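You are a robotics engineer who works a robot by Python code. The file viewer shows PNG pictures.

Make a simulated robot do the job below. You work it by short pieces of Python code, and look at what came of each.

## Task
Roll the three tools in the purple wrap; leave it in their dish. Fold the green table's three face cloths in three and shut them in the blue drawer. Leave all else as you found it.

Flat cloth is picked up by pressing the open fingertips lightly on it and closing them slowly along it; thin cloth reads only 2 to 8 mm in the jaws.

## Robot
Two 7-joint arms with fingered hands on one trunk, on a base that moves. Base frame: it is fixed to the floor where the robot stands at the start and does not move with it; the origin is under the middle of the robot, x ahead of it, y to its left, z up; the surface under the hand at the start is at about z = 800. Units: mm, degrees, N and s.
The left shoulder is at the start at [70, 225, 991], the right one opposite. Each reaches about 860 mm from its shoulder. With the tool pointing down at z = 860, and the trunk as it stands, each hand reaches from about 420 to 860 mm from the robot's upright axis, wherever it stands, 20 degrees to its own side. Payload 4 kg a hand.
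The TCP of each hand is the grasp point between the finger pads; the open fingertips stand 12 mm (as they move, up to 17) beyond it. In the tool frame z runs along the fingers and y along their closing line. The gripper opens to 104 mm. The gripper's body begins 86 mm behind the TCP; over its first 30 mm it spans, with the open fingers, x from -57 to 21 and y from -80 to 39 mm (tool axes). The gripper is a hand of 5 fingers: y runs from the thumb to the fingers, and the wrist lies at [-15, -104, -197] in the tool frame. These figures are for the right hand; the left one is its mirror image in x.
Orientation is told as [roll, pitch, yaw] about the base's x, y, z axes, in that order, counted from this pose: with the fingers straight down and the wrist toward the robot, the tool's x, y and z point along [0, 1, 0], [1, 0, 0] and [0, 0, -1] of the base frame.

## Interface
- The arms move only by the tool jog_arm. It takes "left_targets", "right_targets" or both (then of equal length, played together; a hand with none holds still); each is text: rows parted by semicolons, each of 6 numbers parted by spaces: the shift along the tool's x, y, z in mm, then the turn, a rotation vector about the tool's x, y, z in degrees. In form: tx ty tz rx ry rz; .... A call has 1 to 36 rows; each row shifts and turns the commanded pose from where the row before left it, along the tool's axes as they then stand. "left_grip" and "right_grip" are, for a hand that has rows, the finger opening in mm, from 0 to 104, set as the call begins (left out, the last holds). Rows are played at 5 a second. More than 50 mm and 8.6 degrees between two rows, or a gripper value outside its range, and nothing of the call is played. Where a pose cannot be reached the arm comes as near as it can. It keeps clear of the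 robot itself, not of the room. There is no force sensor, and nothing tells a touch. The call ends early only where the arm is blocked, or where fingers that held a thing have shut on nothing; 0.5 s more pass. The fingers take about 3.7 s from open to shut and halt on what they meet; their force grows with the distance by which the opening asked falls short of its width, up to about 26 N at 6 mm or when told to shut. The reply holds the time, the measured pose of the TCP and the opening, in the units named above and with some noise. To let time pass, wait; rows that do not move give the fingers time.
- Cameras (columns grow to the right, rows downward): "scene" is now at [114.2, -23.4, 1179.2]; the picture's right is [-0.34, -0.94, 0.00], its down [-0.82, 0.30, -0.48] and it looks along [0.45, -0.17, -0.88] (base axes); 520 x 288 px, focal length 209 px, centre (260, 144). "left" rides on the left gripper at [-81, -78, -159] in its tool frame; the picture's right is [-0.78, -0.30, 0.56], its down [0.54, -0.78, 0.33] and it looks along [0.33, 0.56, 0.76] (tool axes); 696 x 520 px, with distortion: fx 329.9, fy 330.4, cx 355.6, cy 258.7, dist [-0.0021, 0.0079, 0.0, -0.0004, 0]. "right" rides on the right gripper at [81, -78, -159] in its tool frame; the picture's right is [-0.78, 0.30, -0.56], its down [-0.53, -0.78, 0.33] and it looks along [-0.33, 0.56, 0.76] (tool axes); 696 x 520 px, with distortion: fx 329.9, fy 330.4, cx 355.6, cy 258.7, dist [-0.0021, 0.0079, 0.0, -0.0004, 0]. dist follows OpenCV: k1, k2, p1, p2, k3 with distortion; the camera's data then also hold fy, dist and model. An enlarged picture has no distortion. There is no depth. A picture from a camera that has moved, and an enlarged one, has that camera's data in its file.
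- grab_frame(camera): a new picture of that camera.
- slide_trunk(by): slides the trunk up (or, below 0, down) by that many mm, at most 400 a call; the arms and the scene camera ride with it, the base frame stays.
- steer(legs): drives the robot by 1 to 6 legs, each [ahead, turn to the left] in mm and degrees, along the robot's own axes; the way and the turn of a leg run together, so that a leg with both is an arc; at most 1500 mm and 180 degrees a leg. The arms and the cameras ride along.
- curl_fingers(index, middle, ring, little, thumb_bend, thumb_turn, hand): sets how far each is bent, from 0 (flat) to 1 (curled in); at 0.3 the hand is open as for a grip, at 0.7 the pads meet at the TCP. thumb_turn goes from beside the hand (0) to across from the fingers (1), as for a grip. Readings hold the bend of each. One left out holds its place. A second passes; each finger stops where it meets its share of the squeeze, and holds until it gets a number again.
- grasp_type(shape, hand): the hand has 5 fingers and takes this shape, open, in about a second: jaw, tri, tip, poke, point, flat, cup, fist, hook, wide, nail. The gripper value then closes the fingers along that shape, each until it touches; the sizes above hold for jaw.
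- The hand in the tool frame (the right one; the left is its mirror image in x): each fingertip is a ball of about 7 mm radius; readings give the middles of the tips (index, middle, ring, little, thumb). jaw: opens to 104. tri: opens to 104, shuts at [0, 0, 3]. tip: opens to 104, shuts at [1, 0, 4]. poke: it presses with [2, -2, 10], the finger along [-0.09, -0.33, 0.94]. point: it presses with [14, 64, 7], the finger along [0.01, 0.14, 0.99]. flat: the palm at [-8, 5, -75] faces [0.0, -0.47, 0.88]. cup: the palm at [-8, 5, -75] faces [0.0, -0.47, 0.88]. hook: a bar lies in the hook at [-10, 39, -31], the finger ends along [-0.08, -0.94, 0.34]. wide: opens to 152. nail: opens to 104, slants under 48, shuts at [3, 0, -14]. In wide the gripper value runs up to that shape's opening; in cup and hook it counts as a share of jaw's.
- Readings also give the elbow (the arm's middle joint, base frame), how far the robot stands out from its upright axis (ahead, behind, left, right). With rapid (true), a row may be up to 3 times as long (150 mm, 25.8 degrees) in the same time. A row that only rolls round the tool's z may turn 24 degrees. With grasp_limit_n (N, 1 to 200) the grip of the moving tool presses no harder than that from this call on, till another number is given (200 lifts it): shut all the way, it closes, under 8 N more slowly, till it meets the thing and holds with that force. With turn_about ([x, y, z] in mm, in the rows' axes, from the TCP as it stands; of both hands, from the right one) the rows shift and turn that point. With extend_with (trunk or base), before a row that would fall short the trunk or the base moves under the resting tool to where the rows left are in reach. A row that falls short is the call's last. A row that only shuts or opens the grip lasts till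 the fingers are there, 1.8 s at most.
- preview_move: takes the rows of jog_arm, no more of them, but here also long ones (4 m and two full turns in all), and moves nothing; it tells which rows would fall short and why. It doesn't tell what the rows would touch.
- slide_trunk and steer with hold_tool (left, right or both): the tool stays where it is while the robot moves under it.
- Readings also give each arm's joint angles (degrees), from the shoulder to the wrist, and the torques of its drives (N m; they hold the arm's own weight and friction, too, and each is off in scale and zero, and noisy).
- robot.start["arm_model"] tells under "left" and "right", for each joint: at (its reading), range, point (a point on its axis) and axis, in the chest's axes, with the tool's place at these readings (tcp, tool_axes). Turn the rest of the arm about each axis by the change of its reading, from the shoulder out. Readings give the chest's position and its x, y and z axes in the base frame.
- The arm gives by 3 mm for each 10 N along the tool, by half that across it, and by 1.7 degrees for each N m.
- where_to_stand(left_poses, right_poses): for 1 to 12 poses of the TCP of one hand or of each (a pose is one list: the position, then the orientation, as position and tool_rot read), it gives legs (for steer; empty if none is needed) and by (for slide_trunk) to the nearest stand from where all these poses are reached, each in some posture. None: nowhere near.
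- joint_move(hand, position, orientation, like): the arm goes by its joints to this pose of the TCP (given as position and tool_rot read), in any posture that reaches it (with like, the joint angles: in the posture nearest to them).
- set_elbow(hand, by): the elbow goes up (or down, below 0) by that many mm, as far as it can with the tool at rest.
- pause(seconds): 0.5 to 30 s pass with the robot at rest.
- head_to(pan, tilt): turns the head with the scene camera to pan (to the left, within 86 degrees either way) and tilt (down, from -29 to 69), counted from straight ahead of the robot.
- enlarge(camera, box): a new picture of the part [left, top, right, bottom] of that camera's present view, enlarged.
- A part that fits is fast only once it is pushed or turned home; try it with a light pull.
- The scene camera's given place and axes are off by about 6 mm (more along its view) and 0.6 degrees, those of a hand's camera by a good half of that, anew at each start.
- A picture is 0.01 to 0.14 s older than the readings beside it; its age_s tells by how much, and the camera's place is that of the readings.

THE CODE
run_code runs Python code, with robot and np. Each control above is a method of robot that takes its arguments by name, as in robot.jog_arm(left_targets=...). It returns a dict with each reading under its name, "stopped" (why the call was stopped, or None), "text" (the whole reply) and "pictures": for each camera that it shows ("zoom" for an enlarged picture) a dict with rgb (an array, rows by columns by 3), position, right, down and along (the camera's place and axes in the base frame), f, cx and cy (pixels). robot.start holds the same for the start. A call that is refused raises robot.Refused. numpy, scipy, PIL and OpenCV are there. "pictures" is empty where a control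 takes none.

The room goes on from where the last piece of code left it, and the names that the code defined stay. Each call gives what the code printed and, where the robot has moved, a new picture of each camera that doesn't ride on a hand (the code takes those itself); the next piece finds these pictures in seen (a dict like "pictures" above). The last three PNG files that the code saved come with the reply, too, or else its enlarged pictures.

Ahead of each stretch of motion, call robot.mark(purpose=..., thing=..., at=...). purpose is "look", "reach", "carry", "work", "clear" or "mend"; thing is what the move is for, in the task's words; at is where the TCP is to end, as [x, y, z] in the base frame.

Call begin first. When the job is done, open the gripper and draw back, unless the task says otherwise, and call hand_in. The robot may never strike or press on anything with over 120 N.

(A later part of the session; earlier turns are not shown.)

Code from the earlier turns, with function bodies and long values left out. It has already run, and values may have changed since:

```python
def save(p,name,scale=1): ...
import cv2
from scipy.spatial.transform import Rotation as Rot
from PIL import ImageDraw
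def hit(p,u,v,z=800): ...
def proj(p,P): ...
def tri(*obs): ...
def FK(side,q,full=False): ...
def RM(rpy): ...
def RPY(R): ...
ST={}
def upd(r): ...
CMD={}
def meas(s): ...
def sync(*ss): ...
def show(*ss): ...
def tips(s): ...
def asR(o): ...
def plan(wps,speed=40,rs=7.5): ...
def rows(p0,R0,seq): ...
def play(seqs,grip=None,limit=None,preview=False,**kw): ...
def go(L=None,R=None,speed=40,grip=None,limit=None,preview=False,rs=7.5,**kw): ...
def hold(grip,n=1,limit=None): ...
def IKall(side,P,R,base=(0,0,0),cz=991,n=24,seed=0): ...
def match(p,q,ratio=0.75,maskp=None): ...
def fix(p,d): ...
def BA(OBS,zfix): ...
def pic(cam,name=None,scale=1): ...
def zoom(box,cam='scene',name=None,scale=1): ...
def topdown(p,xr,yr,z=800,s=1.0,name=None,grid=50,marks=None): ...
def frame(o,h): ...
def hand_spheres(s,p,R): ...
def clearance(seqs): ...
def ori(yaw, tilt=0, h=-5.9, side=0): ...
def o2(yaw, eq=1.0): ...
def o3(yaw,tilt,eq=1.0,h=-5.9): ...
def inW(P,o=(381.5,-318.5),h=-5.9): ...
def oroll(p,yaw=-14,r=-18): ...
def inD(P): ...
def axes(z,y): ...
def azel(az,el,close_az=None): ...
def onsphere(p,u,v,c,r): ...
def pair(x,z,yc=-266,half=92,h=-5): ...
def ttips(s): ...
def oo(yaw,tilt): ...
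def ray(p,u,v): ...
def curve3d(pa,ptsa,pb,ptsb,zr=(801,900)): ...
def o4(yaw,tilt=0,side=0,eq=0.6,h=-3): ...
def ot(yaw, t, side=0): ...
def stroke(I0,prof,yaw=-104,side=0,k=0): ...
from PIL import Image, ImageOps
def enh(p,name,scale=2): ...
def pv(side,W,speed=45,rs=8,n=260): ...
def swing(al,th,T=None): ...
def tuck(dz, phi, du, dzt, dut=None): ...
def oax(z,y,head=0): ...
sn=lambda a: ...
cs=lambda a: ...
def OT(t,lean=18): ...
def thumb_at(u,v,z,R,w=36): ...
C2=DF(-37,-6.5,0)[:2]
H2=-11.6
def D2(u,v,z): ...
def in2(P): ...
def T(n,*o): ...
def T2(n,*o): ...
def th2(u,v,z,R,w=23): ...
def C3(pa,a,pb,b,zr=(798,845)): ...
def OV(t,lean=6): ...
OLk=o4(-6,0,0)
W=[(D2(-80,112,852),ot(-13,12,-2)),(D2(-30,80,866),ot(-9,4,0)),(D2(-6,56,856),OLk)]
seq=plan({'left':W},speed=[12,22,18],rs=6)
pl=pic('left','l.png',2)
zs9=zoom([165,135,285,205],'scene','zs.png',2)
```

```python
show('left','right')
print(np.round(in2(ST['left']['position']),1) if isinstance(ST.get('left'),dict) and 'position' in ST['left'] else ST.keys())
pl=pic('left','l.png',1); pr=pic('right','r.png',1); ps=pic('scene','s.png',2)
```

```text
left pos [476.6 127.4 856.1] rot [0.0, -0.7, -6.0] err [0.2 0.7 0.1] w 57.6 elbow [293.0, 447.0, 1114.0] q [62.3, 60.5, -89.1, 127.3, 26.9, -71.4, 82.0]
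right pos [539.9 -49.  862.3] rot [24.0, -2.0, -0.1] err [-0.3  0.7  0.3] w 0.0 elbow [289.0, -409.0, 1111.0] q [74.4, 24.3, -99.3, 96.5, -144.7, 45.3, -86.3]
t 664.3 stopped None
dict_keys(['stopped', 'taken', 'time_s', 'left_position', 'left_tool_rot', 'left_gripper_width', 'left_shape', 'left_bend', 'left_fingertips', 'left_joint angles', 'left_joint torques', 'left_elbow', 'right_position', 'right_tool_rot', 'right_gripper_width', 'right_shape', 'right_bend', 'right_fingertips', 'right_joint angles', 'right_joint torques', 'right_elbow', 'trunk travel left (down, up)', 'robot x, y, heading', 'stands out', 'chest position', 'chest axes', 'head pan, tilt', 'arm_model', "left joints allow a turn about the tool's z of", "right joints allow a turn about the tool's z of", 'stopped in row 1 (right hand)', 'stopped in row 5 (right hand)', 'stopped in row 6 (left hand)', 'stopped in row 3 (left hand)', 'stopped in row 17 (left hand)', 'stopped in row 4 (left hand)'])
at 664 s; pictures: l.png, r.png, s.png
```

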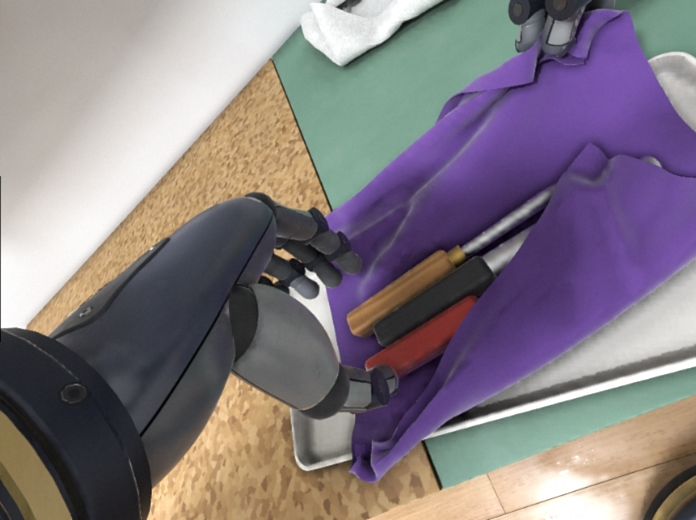

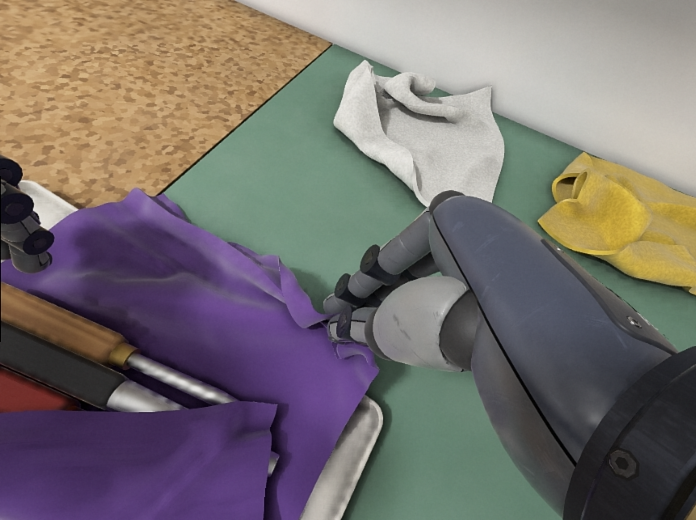

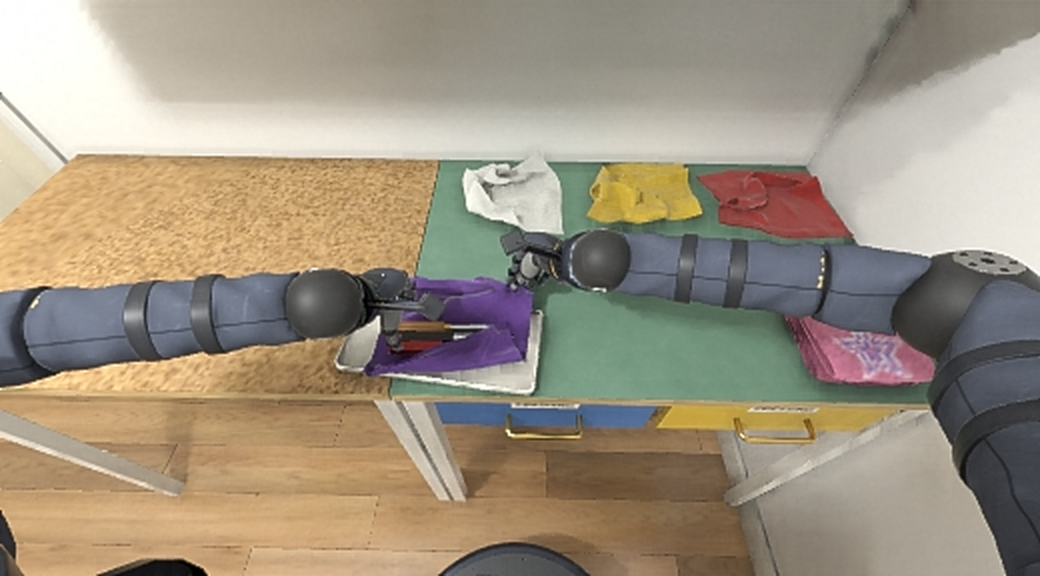

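```python
zl=zoom([300,180,600,500],'left','zl.png',1)
zs=zoom([160,120,290,210],'scene','zs.png',2)
print(zl['rgb'].shape, zs['rgb'].shape)
print([np.round(in2(t),1) for t in tips('left')])
def td2(p,ur,vr,z,s=3,name=None,grid=20,marks=None):
    H=int((ur[1]-ur[0])*s);W=int((vr[1]-vr[0])*s)
    us=ur[1]-(np.arange(H)+.5)/s; vs=vr[1]-(np.arange(W)+.5)/s
    U,V=np.meshgrid(us,vs,indexing='ij')
    X=C2[0]+U*cs(H2)-V*sn(H2); Y=C2[1]+U*sn(H2)+V*cs(H2)
    uv=(proj(p,np.stack([X.ravel(),Y.ravel(),np.full(X.size,z)],1))-0.5).astype('float32')
    im=cv2.remap(p['rgb'].astype('uint8'),uv[:,0].reshape(H,W),uv[:,1].reshape(H,W),cv2.INTER_CUBIC)
    if name:
        I=Image.fromarray(im.copy()); d=ImageDraw.Draw(I,'RGBA')
        for x in range(int(np.ceil(ur[0]/grid))*grid,int(ur[1])+1,grid):
            v=(ur[1]-x)*s; d.line([0,v,W,v],fill=(255,255,255,60)); d.text((2,v),str(x),fill=(255,255,0,255),font_size=13)
        for y in range(int(np.ceil(vr[0]/grid))*grid,int(vr[1])+1,grid):
            u=(vr[1]-y)*s; d.line([u,0,u,H],fill=(255,255,255,60)); d.text((u+2,2),str(y),fill=(255,255,0,255),font_size=13)
        for m in (marks if marks is not None else []):
            u=(vr[1]-m[1])*s;v=(ur[1]-m[0])*s; d.ellipse([u-7*s,v-7*s,u+7*s,v+7*s],outline=(0,255,255,255))
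        I.save(name)
    return im
td2(pl,(-100,150),(-160,160),820,3,'td.png',marks=[in2(t) for t in tips('left')]);
```

```text
(517, 696, 3) (288, 520, 3)
[array([ 29.9,  54.3, 852.1]), array([ 29.3,  71.5, 852.2]), array([ 26.9,  88.3, 856.7]), array([ 28.6, 102.1, 868.5]), array([-42.3,  52.8, 852.9])]
at 664 s; pictures: zl.png, zs.png, td.png
```

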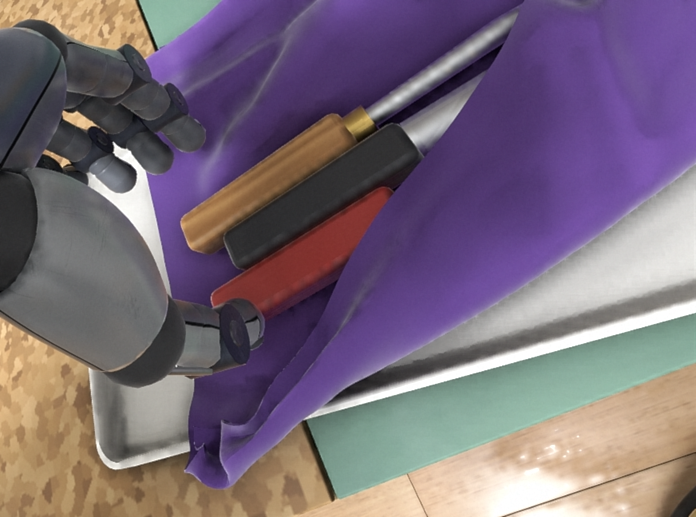

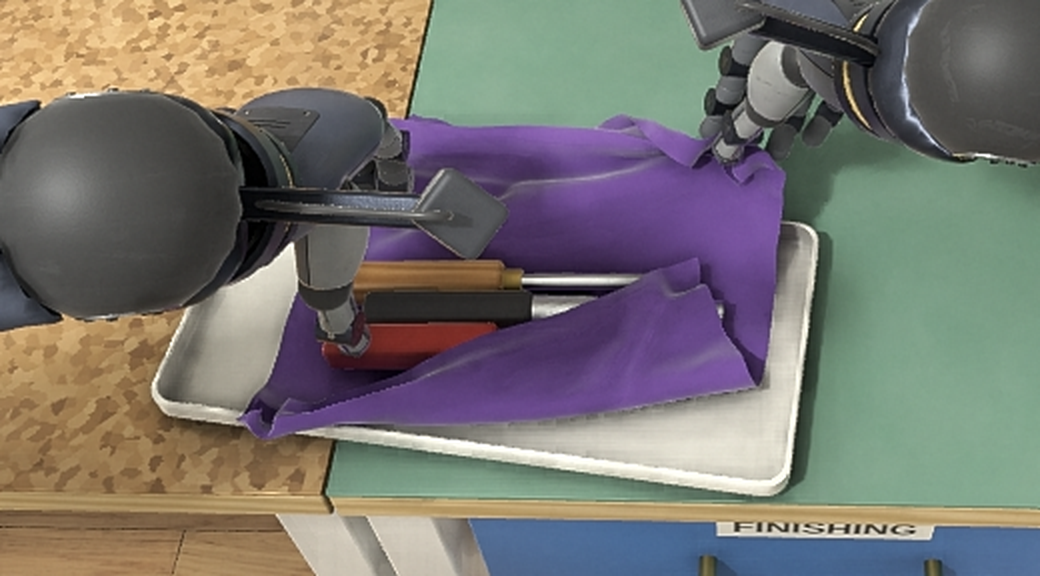

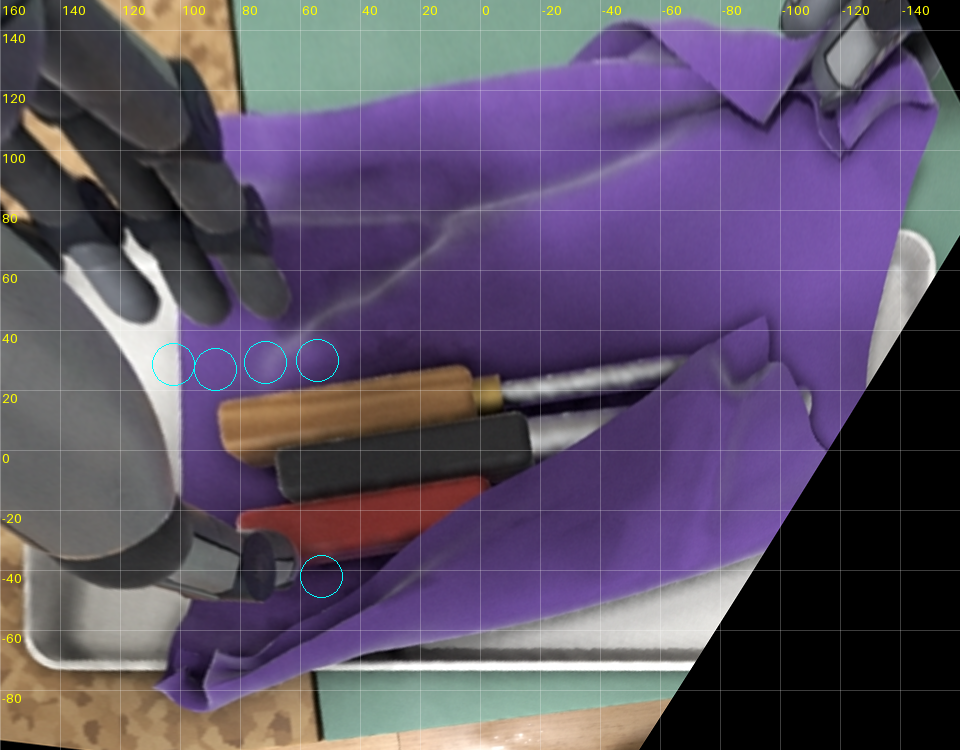

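```python
robot.mark(purpose='reach',thing='three tools',at=list(D2(-6.5,56,819)))
OL=o4(-5,0,0)
print(clearance(plan({'left':[(D2(-6.5,56,819),OL)]},14)))
go(L=[(D2(-6.5,56,819),OL)],speed=14)
show('left'); print([np.round(in2(t),1) for t in tips('left')])
e=meas('left')[0]-CMD['left'][0]
if e[2]<2.5:
    hold({'left':30},9,20)
    show('left'); print([np.round(in2(t),1) for t in tips('left')])
zl=zoom([300,180,600,500],'left','zl.png',1)
zs=zoom([160,120,290,210],'scene','zs.png',2)
```

```text
[57, 60, 65]
left pos [475.7 127.8 819.3] rot [0.0, -0.7, -5.1] err [-0.2  1.   0.3] w 57.6 elbow [292.0, 441.0, 1097.0] q [57.8, 58.7, -90.4, 123.7, 21.3, -69.1, 84.8]
t 665.4 stopped None
[array([ 29. ,  55.1, 815.3]), array([ 28.1,  72.3, 815.4]), array([ 25.5,  89. , 819.9]), array([ 26.9, 102.9, 831.7]), array([-43.2,  52.5, 816.1])]
left pos [476.1 127.7 819. ] rot [0.0, -0.7, -5.1] err [0.2 0.9 0. ] w 44.6 elbow [292.0, 441.0, 1096.0] q [57.7, 58.7, -90.4, 123.6, 21.3, -69.1, 84.7]
t 672.1 stopped None
[array([ 26.1,  55.2, 814.9]), array([ 23.2,  71.4, 814.9]), array([ 21.2,  89. , 819.9]), array([ 13.1, 102.5, 832. ]), array([-38. ,  53. , 815.4])]
at 672 s; pictures: scene, zl.png, zs.png
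```

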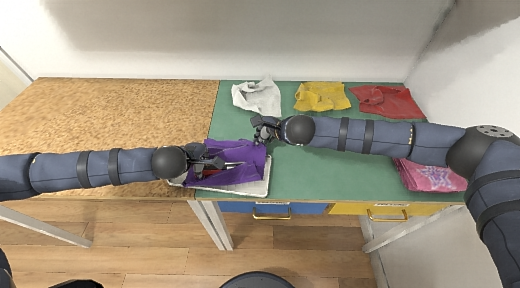

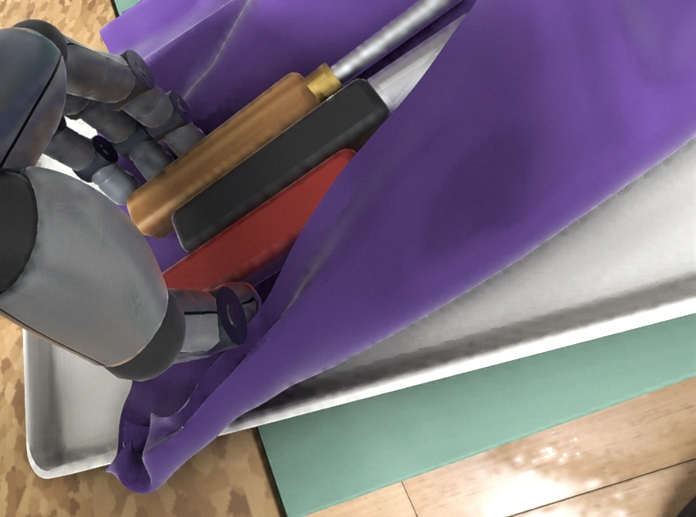

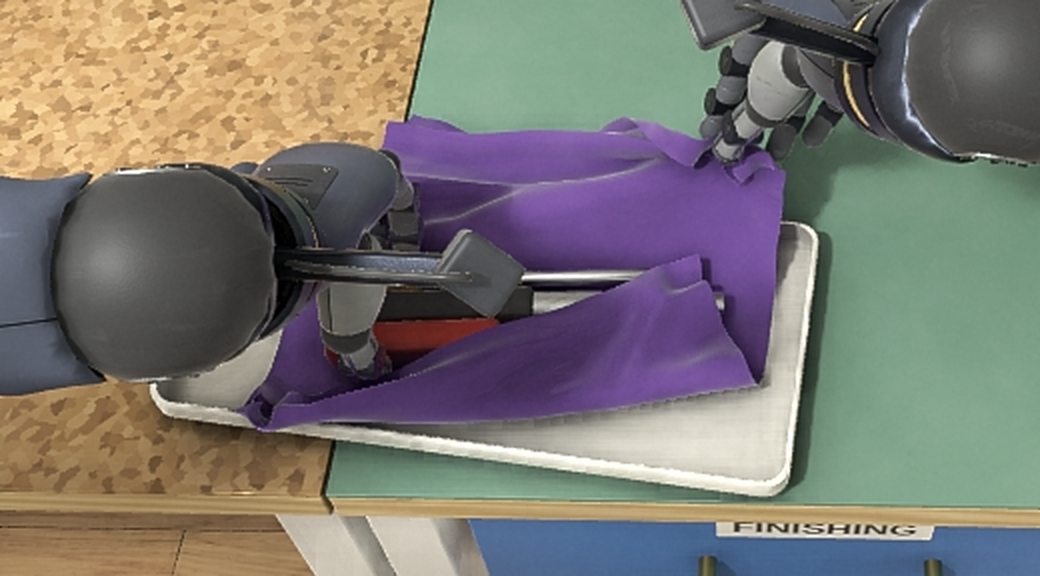

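```python
Pv=D2(18,-100,810); uax=np.array([cs(H2),sn(H2),0])
P0,R0=CMD['left']
def swing(yaw,lift,dz=0):
    Q=Rot.from_euler('z',yaw,degrees=True).as_matrix()@Rot.from_rotvec(uax*np.radians(lift)).as_matrix()
    return (Pv+Q@(P0-Pv)+np.array([0,0,dz]),Q@R0)
print(np.round(in2(swing(-8.5,0)[0]),1),np.round(in2(swing(0,3.5)[0]),1))
robot.mark(purpose='carry',thing='three tools',at=list(swing(-8.5,0)[0]))
go(L=[swing(0,3.5,1)],speed=5)
show('left'); print([np.round(in2(t),1) for t in tips('left')])
zl2=zoom([300,180,600,500],'left','zl.png',1)
zs=zoom([160,120,290,210],'scene','zs.png',2)
```

```text
[ 16.8  57.9 819. ] [ -6.5  55.2 828.5]
left pos [476.7 127.1 828.8] rot [3.3, -1.1, -4.7] err [ 0.9  1.1 -0.7] w 44.5 elbow [303.0, 434.0, 1099.0] q [60.9, 57.0, -92.1, 124.8, 22.1, -74.5, 84.6]
t 673.3 stopped None
[array([ 26.9,  55.2, 824.6]), array([ 23.8,  71.3, 825.5]), array([ 21.7,  88.7, 831.6]), array([ 13.5, 101.3, 844.4]), array([-37.2,  52.6, 825. ])]
at 674 s; pictures: scene, zl.png, zs.png
```

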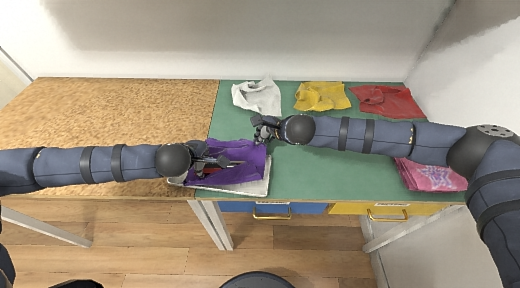

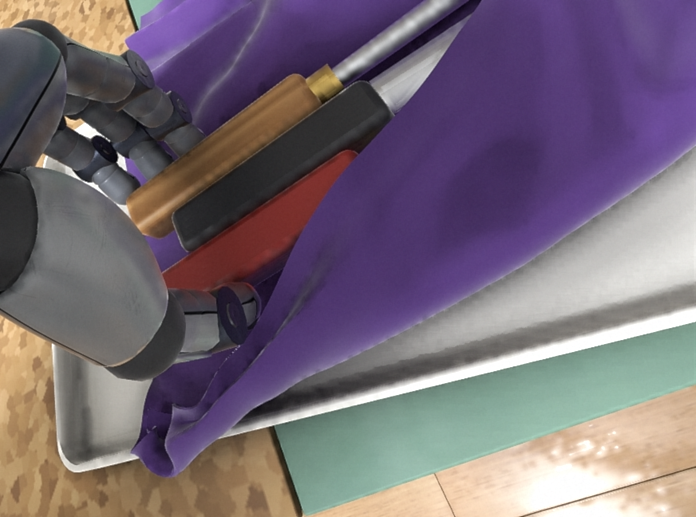

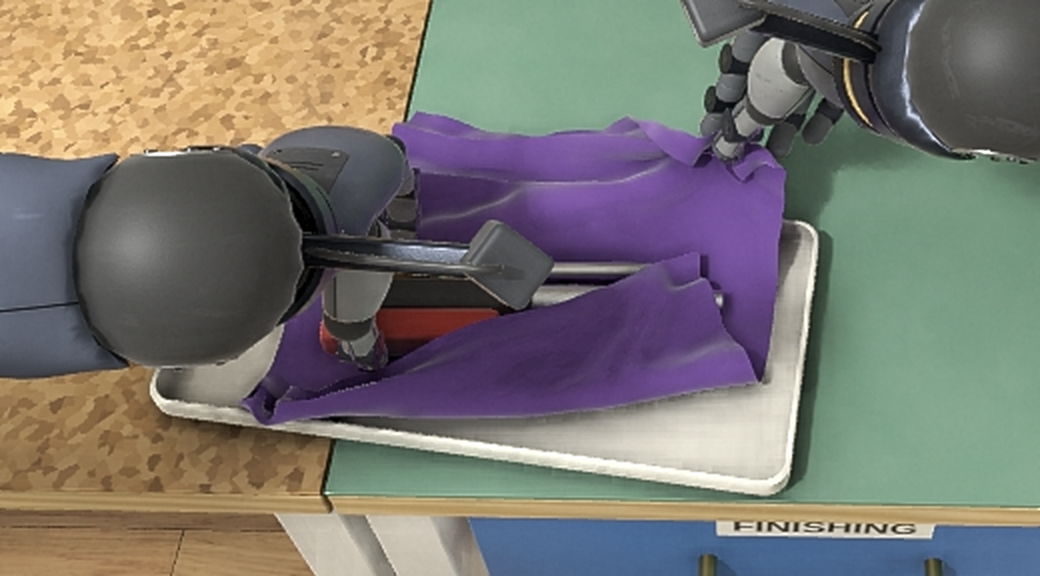

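```python
zr=zoom([0,150,220,430],'right','zr.png',1)
zl3=zoom([310,230,430,350],'left','zl.png',1)
zl4=zoom([320,340,460,490],'left','zl2.png',1)
```

```text
at 676 s; pictures: zr.png, zl.png, zl2.png
```

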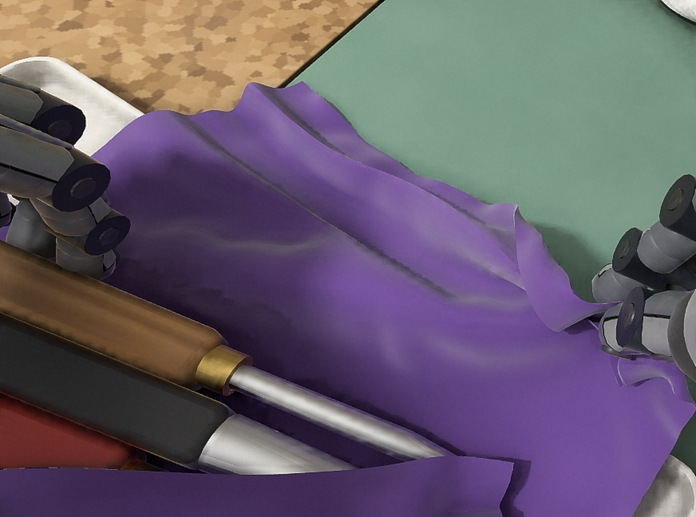

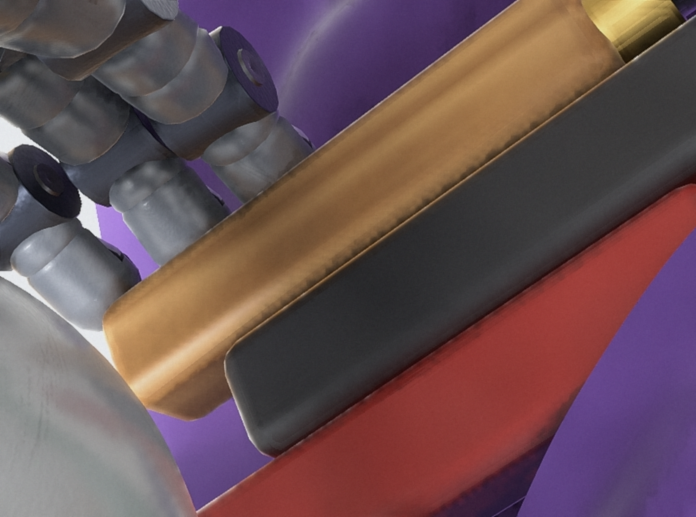

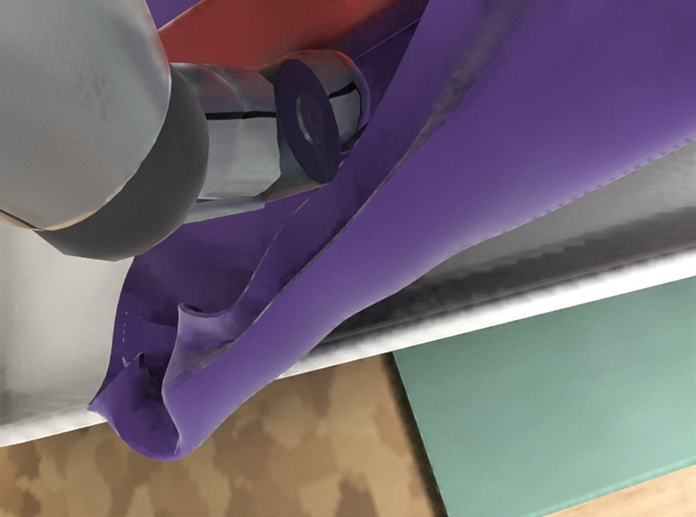

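```python
zs0=zs
go(L=[swing(-4.5,3.5,1)],speed=6)
show('left')
zl2=zoom([300,180,600,500],'left','zl.png',1)
zs=zoom([160,120,290,210],'scene','zs.png',2)
zr=zoom([0,150,220,430],'right','zr.png',1)
```

```text
left pos [488.7 125.9 829.5] rot [3.5, -1.0, -9.2] err [ 0.7  1.  -0. ] w 44.5 elbow [302.0, 436.0, 1104.0] q [62.0, 57.6, -92.0, 122.7, 23.9, -69.5, 79.3]
t 678.9 stopped None
at 680 s; pictures: scene, zl.png, zs.png, zr.png
```

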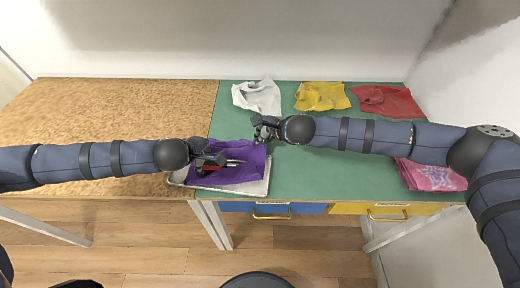

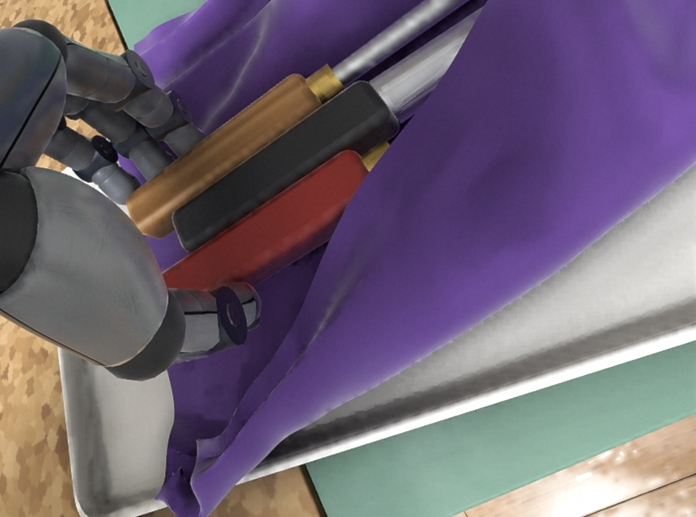

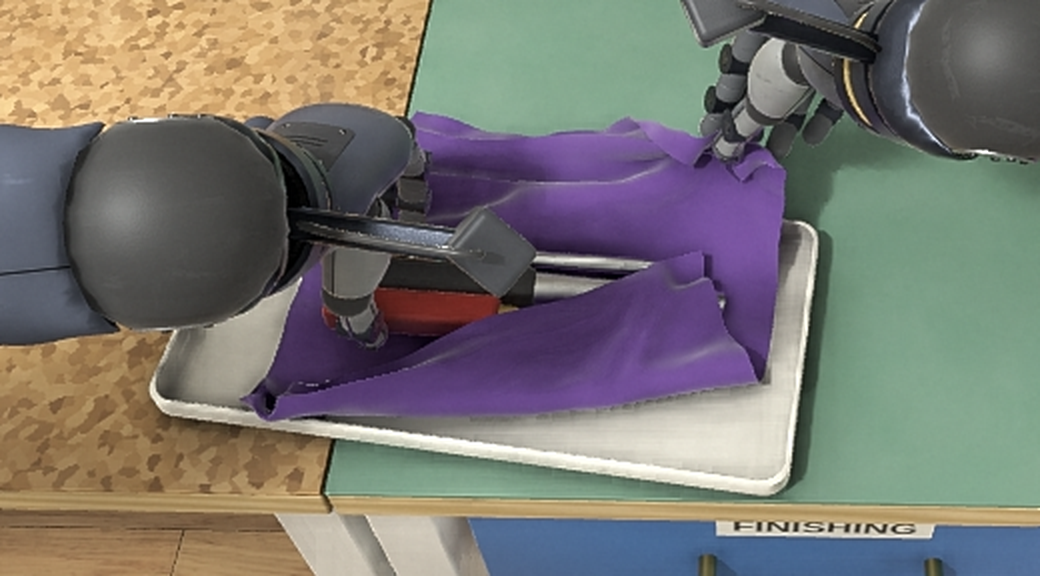

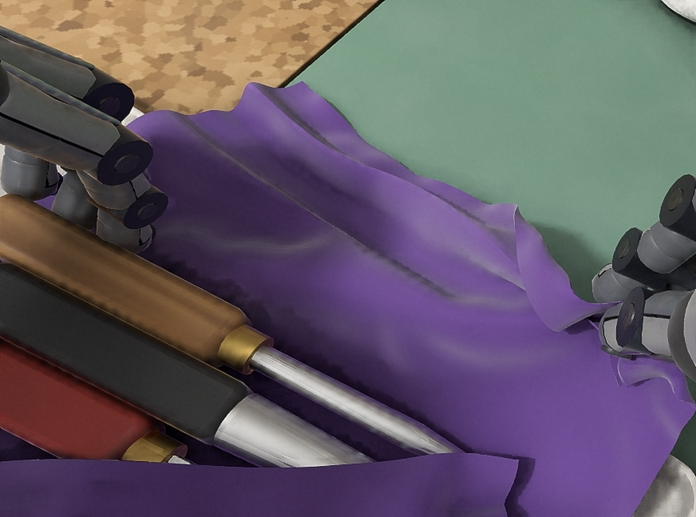

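```python
go(L=[swing(-9,3.5,1),swing(-9.2,0,0.5)],speed=6)
show('left'); print([np.round(in2(t),1) for t in tips('left')])
zl2=zoom([300,180,600,520],'left','zl.png',1)
zs=zoom([160,120,290,210],'scene','zs.png',2)
zr=zoom([0,150,220,430],'right','zr.png',1)
```

```text
left pos [501.6 124.3 819.4] rot [-0.1, -0.5, -14.2] err [ 0.6  0.7 -0.1] w 44.5 elbow [296.0, 442.0, 1107.0] q [61.6, 59.3, -91.7, 118.5, 26.8, -58.6, 73.7]
t 682.7 stopped None
[array([ 51.1,  51.8, 815.2]), array([ 50.8,  68.3, 815.2]), array([ 51.6,  86.1, 820.1]), array([ 45.8, 100.6, 832.2]), array([-12.7,  57.8, 815.1])]
at 683 s; pictures: scene, zl.png, zs.png, zr.png
```

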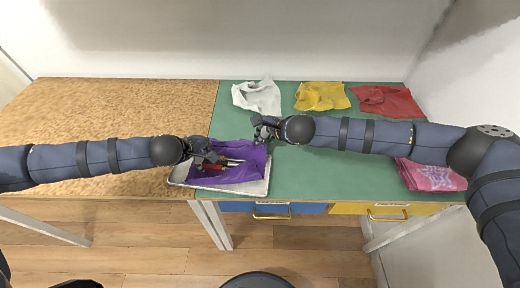

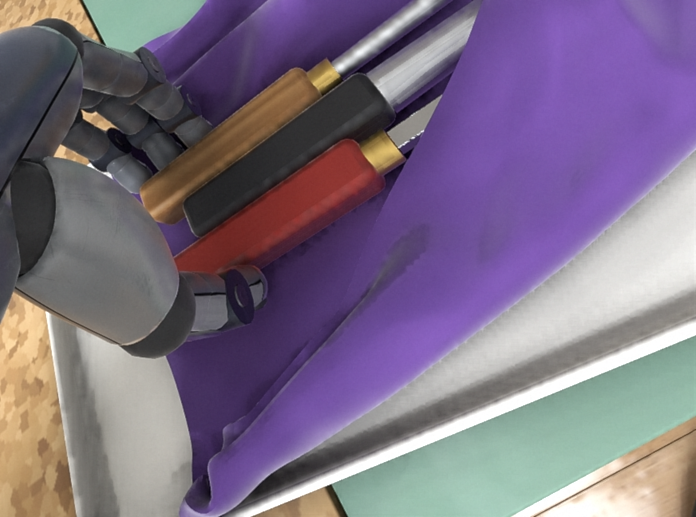

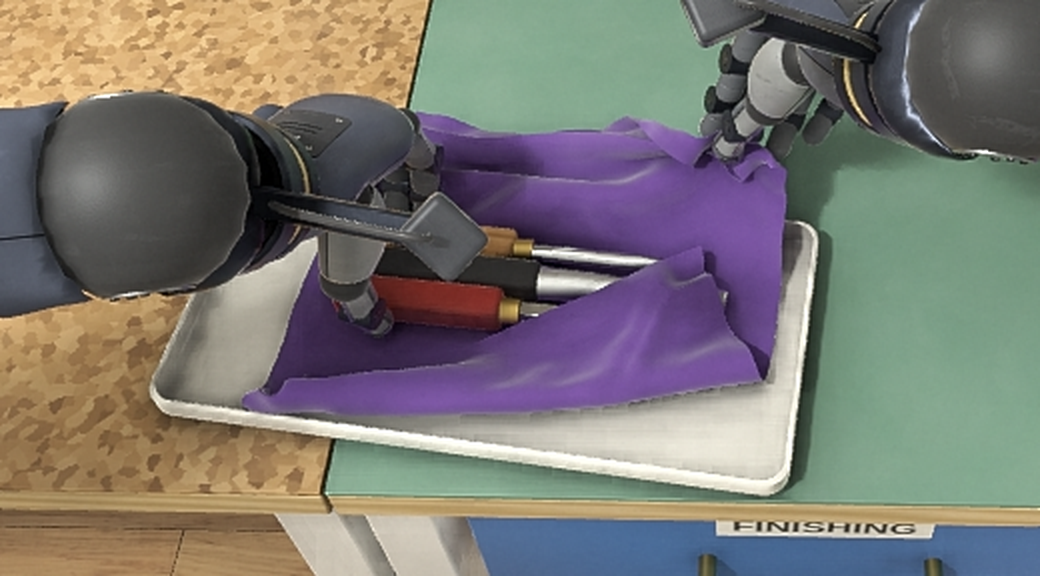

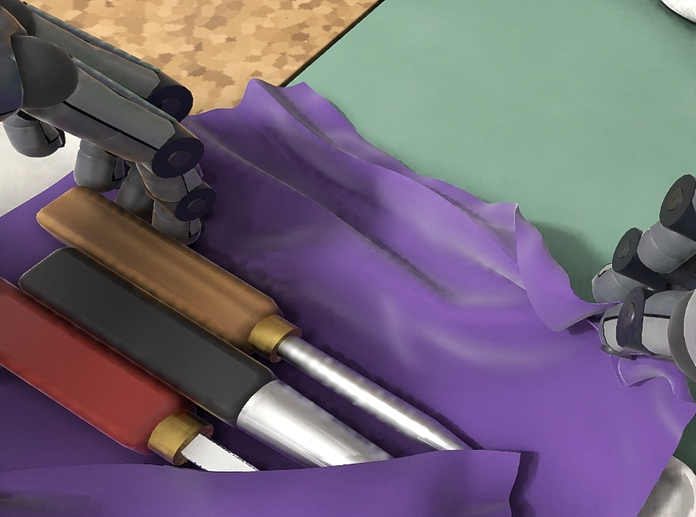

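```python
pa=pic('left')
robot.mark(purpose='reach',thing='purple wrap',at=list(D2(-45,85,862)))
hold({'left':55},3)
W=[(CMD['left'][0]+np.array([0,0,22.]),CMD['left'][1]),(D2(-10,70,858),o4(-12,0,0)),(D2(-45,85,862),o4(-12,0,0))]
pv('left',W)
go(L=W,speed=22)
show('left')
pb=pic('left','l.png',1)
zb=zoom([300,240,540,420],'left','zl.png',1)
zs=zoom([160,120,290,210],'scene','zs.png',2)
```

```text
3 every row is in reach
left pos [444.1 163.7 861.7] rot [0.0, -0.6, -12.0] err [ 0.1  0.7 -0.3] w 55.1 elbow [246.0, 485.0, 1136.0] q [60.8, 71.8, -89.7, 133.9, 26.6, -63.1, 75.8]
t 688.3 stopped None
at 688 s; pictures: scene, l.png, zl.png, zs.png
```

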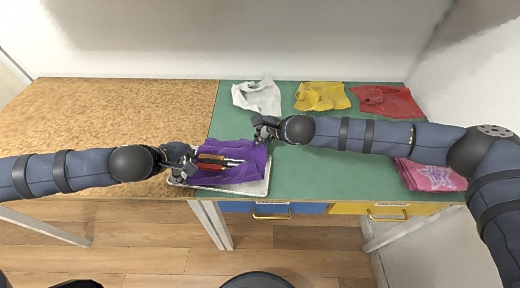

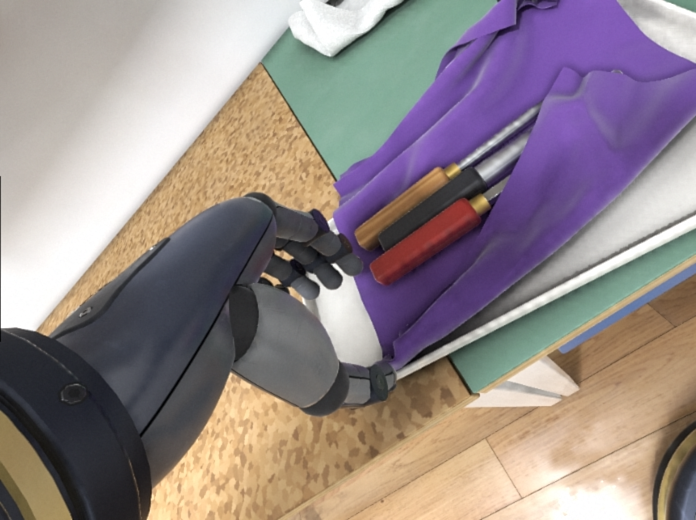

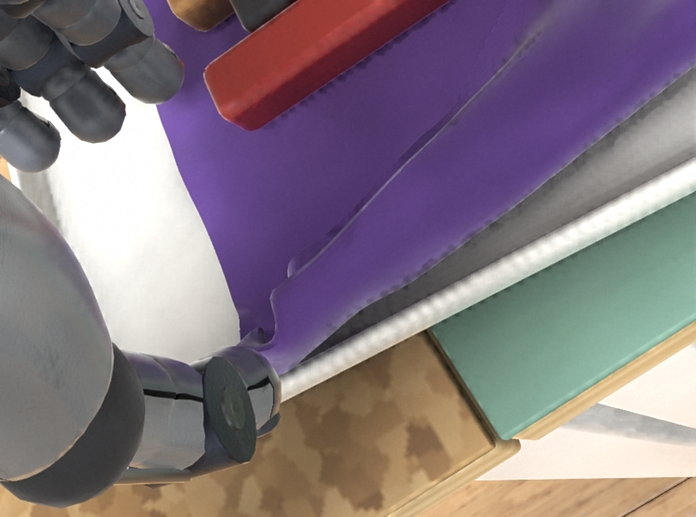

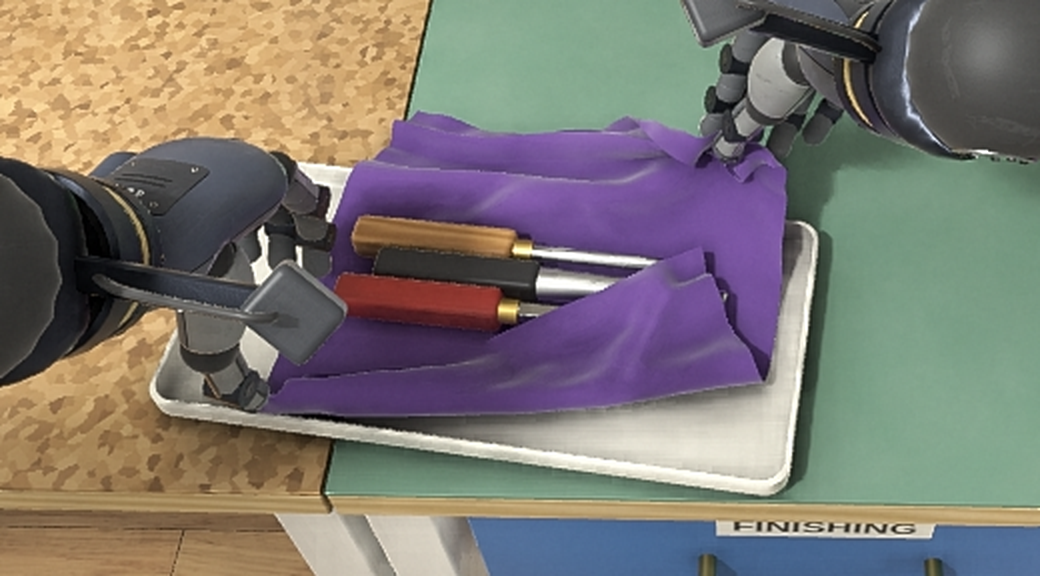

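```python
T('top corner',(zb,272,292),(zs,287/2,379/2),(zl2,212,460))
T('hem corner',(zb,290,262),(zl2,225,430))
T('red butt near top',(zb,222,115),(zs,335/2,292/2))
print('top edge')
C3(zb,[(272,292),(300,272),(340,235),(380,192),(420,155),(460,115),(500,72)],zs,[(x/2,y/2) for x,y in [(287,379),(330,376),(380,371),(430,362),(470,350),(500,335),(540,315),(600,288)]],(805,845))
print('near outline')
C3(zb,[(300,352),(340,325),(400,285),(480,228),(560,172),(640,115)],zs,[(x/2,y/2) for x,y in [(270,412),(330,416),(400,416),(470,415),(540,412),(600,405),(680,392)]],(800,845))
zc=zoom([360,320,450,390],'left','zl.png',1)
zs2=zoom([185,165,235,193],'scene','zs.png',2)
td2(pb,(-100,150),(-160,160),822,3,'td.png',marks=[in2(t) for t in tips('left')]);
```

```text
top corner [434.2 167.  825.2] [0.6, 1.3, 1.0] [-55.4  87.  825.2]
hem corner [438.6 160.  821.1] [0.2, 0.2] [-49.7  81.  821.1]
red butt near top [511.6 165.2 778.6] [1.3, 1.3] [ 20.7 100.8 778.6]
top edge
[([-57, 84, 830], '0.2'), ([-59, 74, 836], '0.1'), ([-55, 63, 835], '0.2'), ([-49, 53, 830], '0.0'), ([-48, 41, 832], '0.1'), ([-47, 29, 838], '0.1'), ([-46, 18, 843], '0.2')]
near outline
[([-65, 92, 809], '0.3'), ([-63, 81, 807], '0.1'), ([-61, 65, 805], '0.5'), ([-59, 42, 806], '0.4'), ([-58, 21, 812], '0.1'), ([-57, 1, 816], '0.1')]
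at 688 s; pictures: zl.png, zs.png, td.png
```

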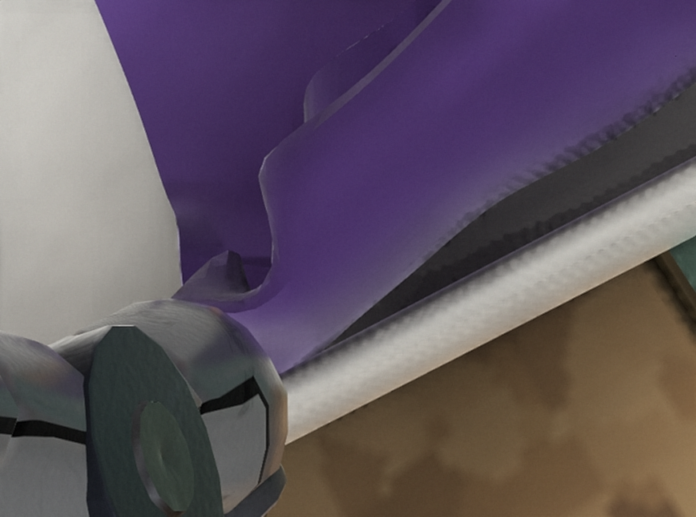

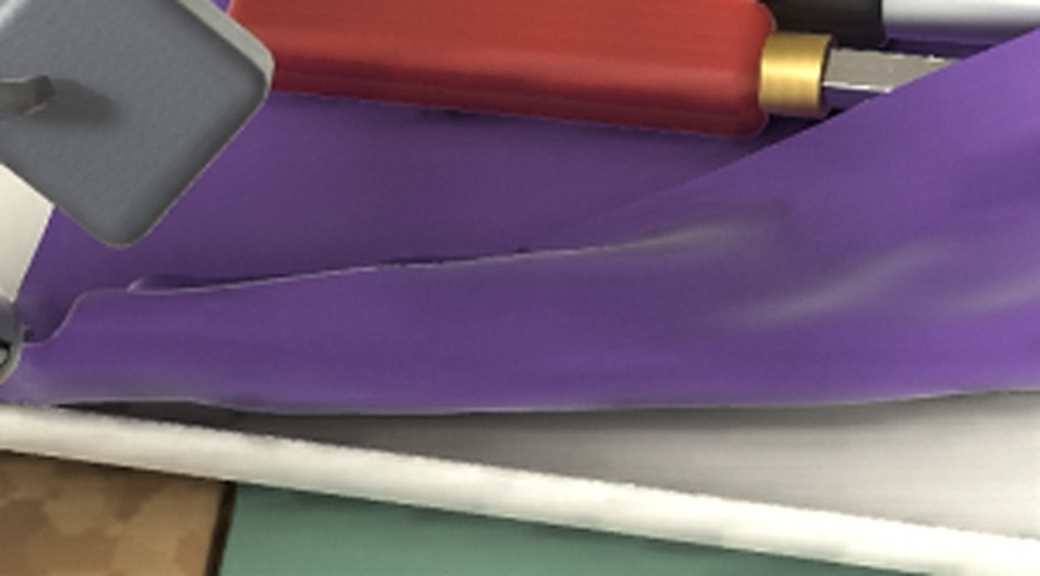

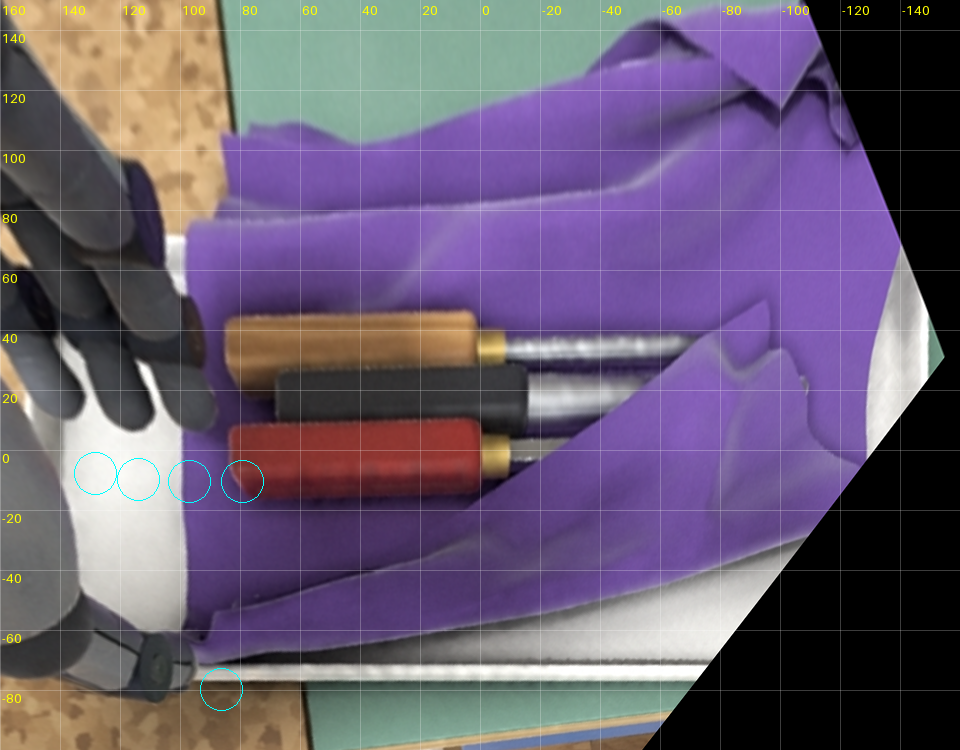

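```python
OG=o4(-4,13,0)
W=[(D2(-54,77,843),OG),(D2(-54,77,826.5),OG),(D2(-51,77,823.5),OG)]
pv('left',W)
print(np.round(in2(W[1][0]+OG@np.array([0,-18,3])),1),np.round(in2(W[1][0]+OG@np.array([-6,18,4])),1))
robot.mark(purpose='reach',thing='purple wrap',at=list(W[-1][0]))
hold({'left':21},4,14)
go(L=W,speed=[12,8,4])
show('left'); print([np.round(in2(t),1) for t in tips('left')])
zb=zoom([320,260,480,380],'left','zl.png',1)
zs=zoom([160,120,290,210],'scene','zs.png',2)
```

```text
3 every row is in reach
[-72.1  74.6 827.4] [-36.6  73.2 818.8]
left pos [437.  157.  823.3] rot [-0.3, 12.3, -3.8] err [ 0.4  0.7 -0.2] w 20.5 elbow [280.0, 460.0, 1121.0] q [62.8, 64.0, -91.6, 125.6, 39.7, -69.1, 78.1]
t 691.8 stopped None
[array([-34. ,  74. , 817.7]), array([-35.8,  90.9, 814.8]), array([-37.4, 108. , 819.1]), array([-33.3, 124.3, 830.6]), array([-70.1,  75.9, 825.1])]
at 692 s; pictures: scene, zl.png, zs.png
```

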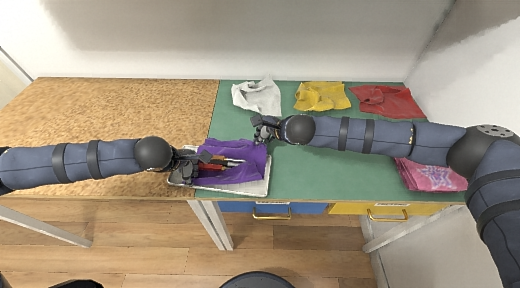

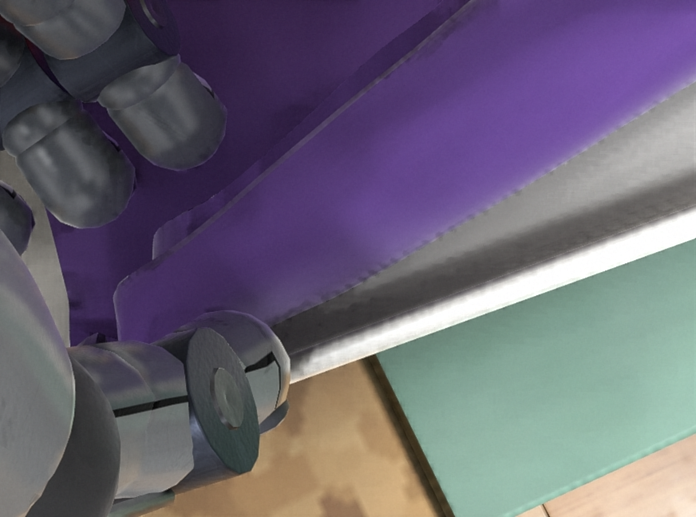

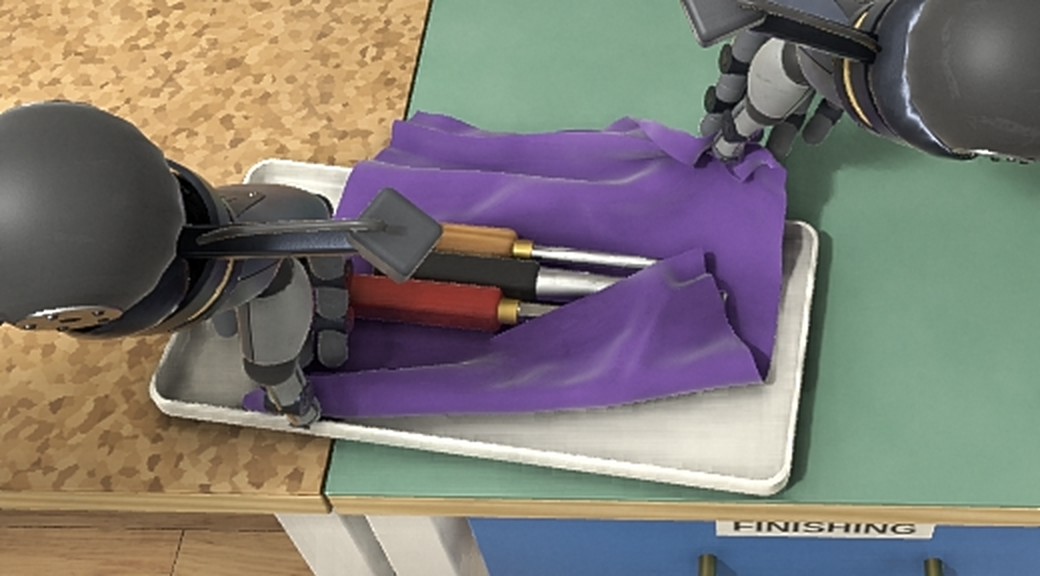

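```python
robot.mark(purpose='work',thing='purple wrap',at=list(D2(52,77,832)))
p=CMD['left'][0]
seq=[(p,OG),(p,OG),(p-[0,0,0.8],OG),(p-[0,0,1.6],OG),(p-[0,0,2.2],OG)]+[(p-[0,0,2.2],OG)]*7
play({'left':seq},{'left':0},14)
t=tips('left'); show('left'); print([np.round(in2(x),1) for x in t], np.linalg.norm(t[0]-t[4]),np.linalg.norm(t[1]-t[4]))
go(L=[(D2(-45,77,842),OG)],speed=10)
t=tips('left'); show('left'); print(np.linalg.norm(t[0]-t[4]),np.linalg.norm(t[1]-t[4]))
zb=zoom([320,260,480,380],'left','zl.png',1)
zs=zoom([160,120,290,210],'scene','zs.png',2)
```

```text
left pos [437.3 156.6 824.5] rot [-0.3, 12.3, -3.9] err [0.7 0.3 3.2] w 0.0 elbow [280.0, 460.0, 1121.0] q [62.9, 64.0, -91.5, 125.4, 40.1, -69.1, 77.9]
t 695.6 stopped None
[array([-49.1,  71.1, 820.9]), array([-52.3,  87. , 820.9]), array([-54.1, 105.4, 824.4]), array([-52. , 121. , 835.1]), array([-61.2,  76.1, 823.2])] 13.237069162016217 14.258681565979414
left pos [443.1 155.6 842. ] rot [-0.3, 12.3, -3.8] err [0.7 0.5 0. ] w 0.0 elbow [281.0, 460.0, 1127.0] q [64.7, 64.3, -89.9, 126.2, 42.9, -71.0, 76.6]
t 696.7 stopped None
13.237069162016217 14.258681565979414
at 697 s; pictures: scene, zl.png, zs.png
```

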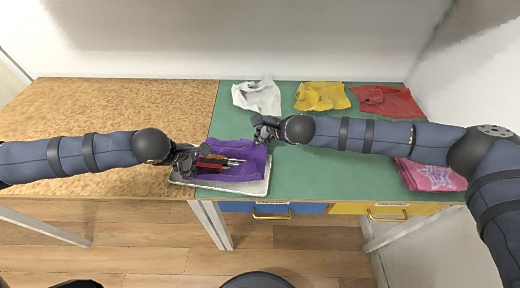

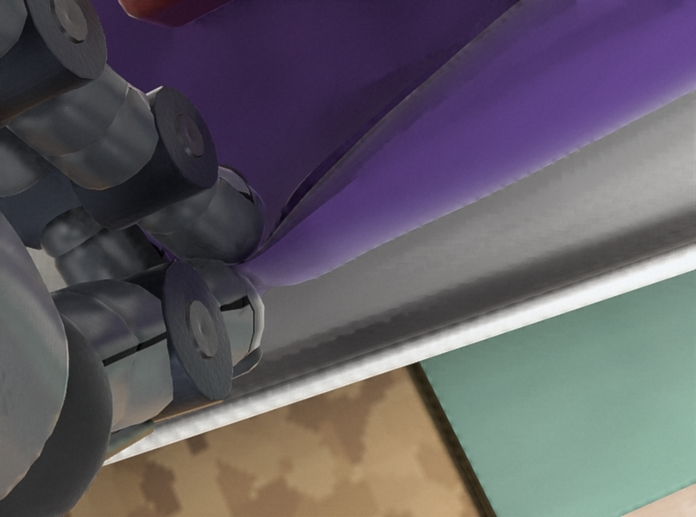

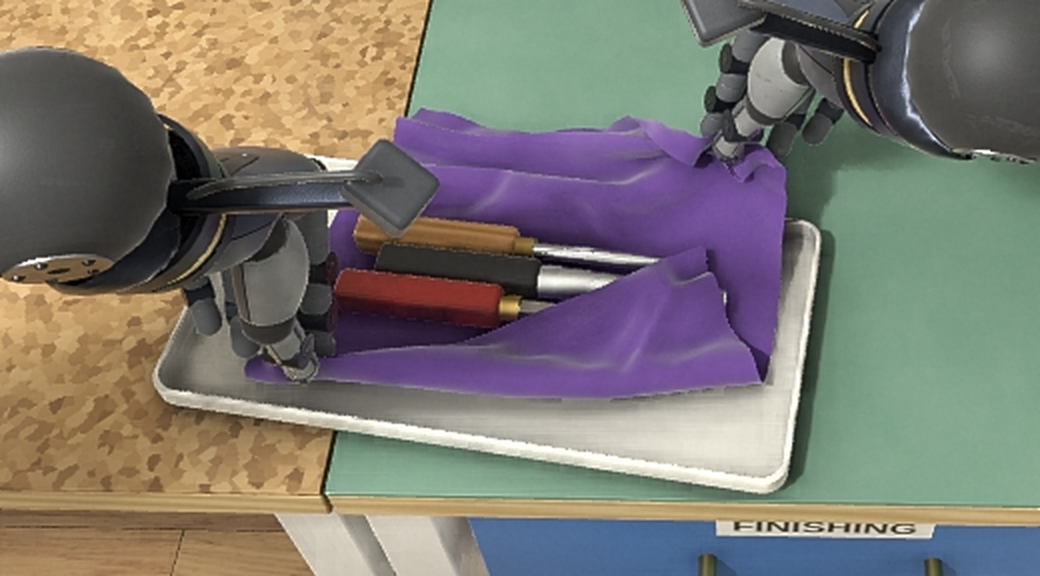

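```python
W=[(D2(-28,78,860),o4(-6,15,0)),(D2(-2,79,869),o4(-8,18,0)),(D2(25,80,865),o4(-10,21,0)),(D2(45,80,850),o4(-11,24,0)),(D2(54,80,839),o4(-11,25,0))]
pv('left',W); print(clearance(plan({'left':W},14)))
go(L=W,speed=14)
t=tips('left'); show('left'); print([np.round(in2(x),1) for x in t],np.linalg.norm(t[0]-t[4]))
pb=pic('left','l.png',1)
zr=zoom([0,150,400,450],'right','zr.png',1)
zs=zoom([160,120,290,210],'scene','zs.png',2)
```

```text
3 every row is in reach
[65, 60, 56, 53, 52, 54, 56, 60, 65]
left pos [540.8 138.2 838.8] rot [-3.9, 24.0, -11.7] err [ 0.8  0.  -0.2] w 0.0 elbow [338.0, 405.0, 1123.0] q [70.5, 50.9, -86.9, 95.0, 69.5, -67.5, 46.8]
t 698.8 stopped None
[array([ 54.5,  73.6, 835.6]), array([ 53.1,  89.8, 834.9]), array([ 54.1, 108.4, 837. ]), array([ 59.9, 124.1, 845.9]), array([ 44.8,  80.2, 839.7])] 12.434226956268754
at 699 s; pictures: scene, l.png, zr.png, zs.png
```

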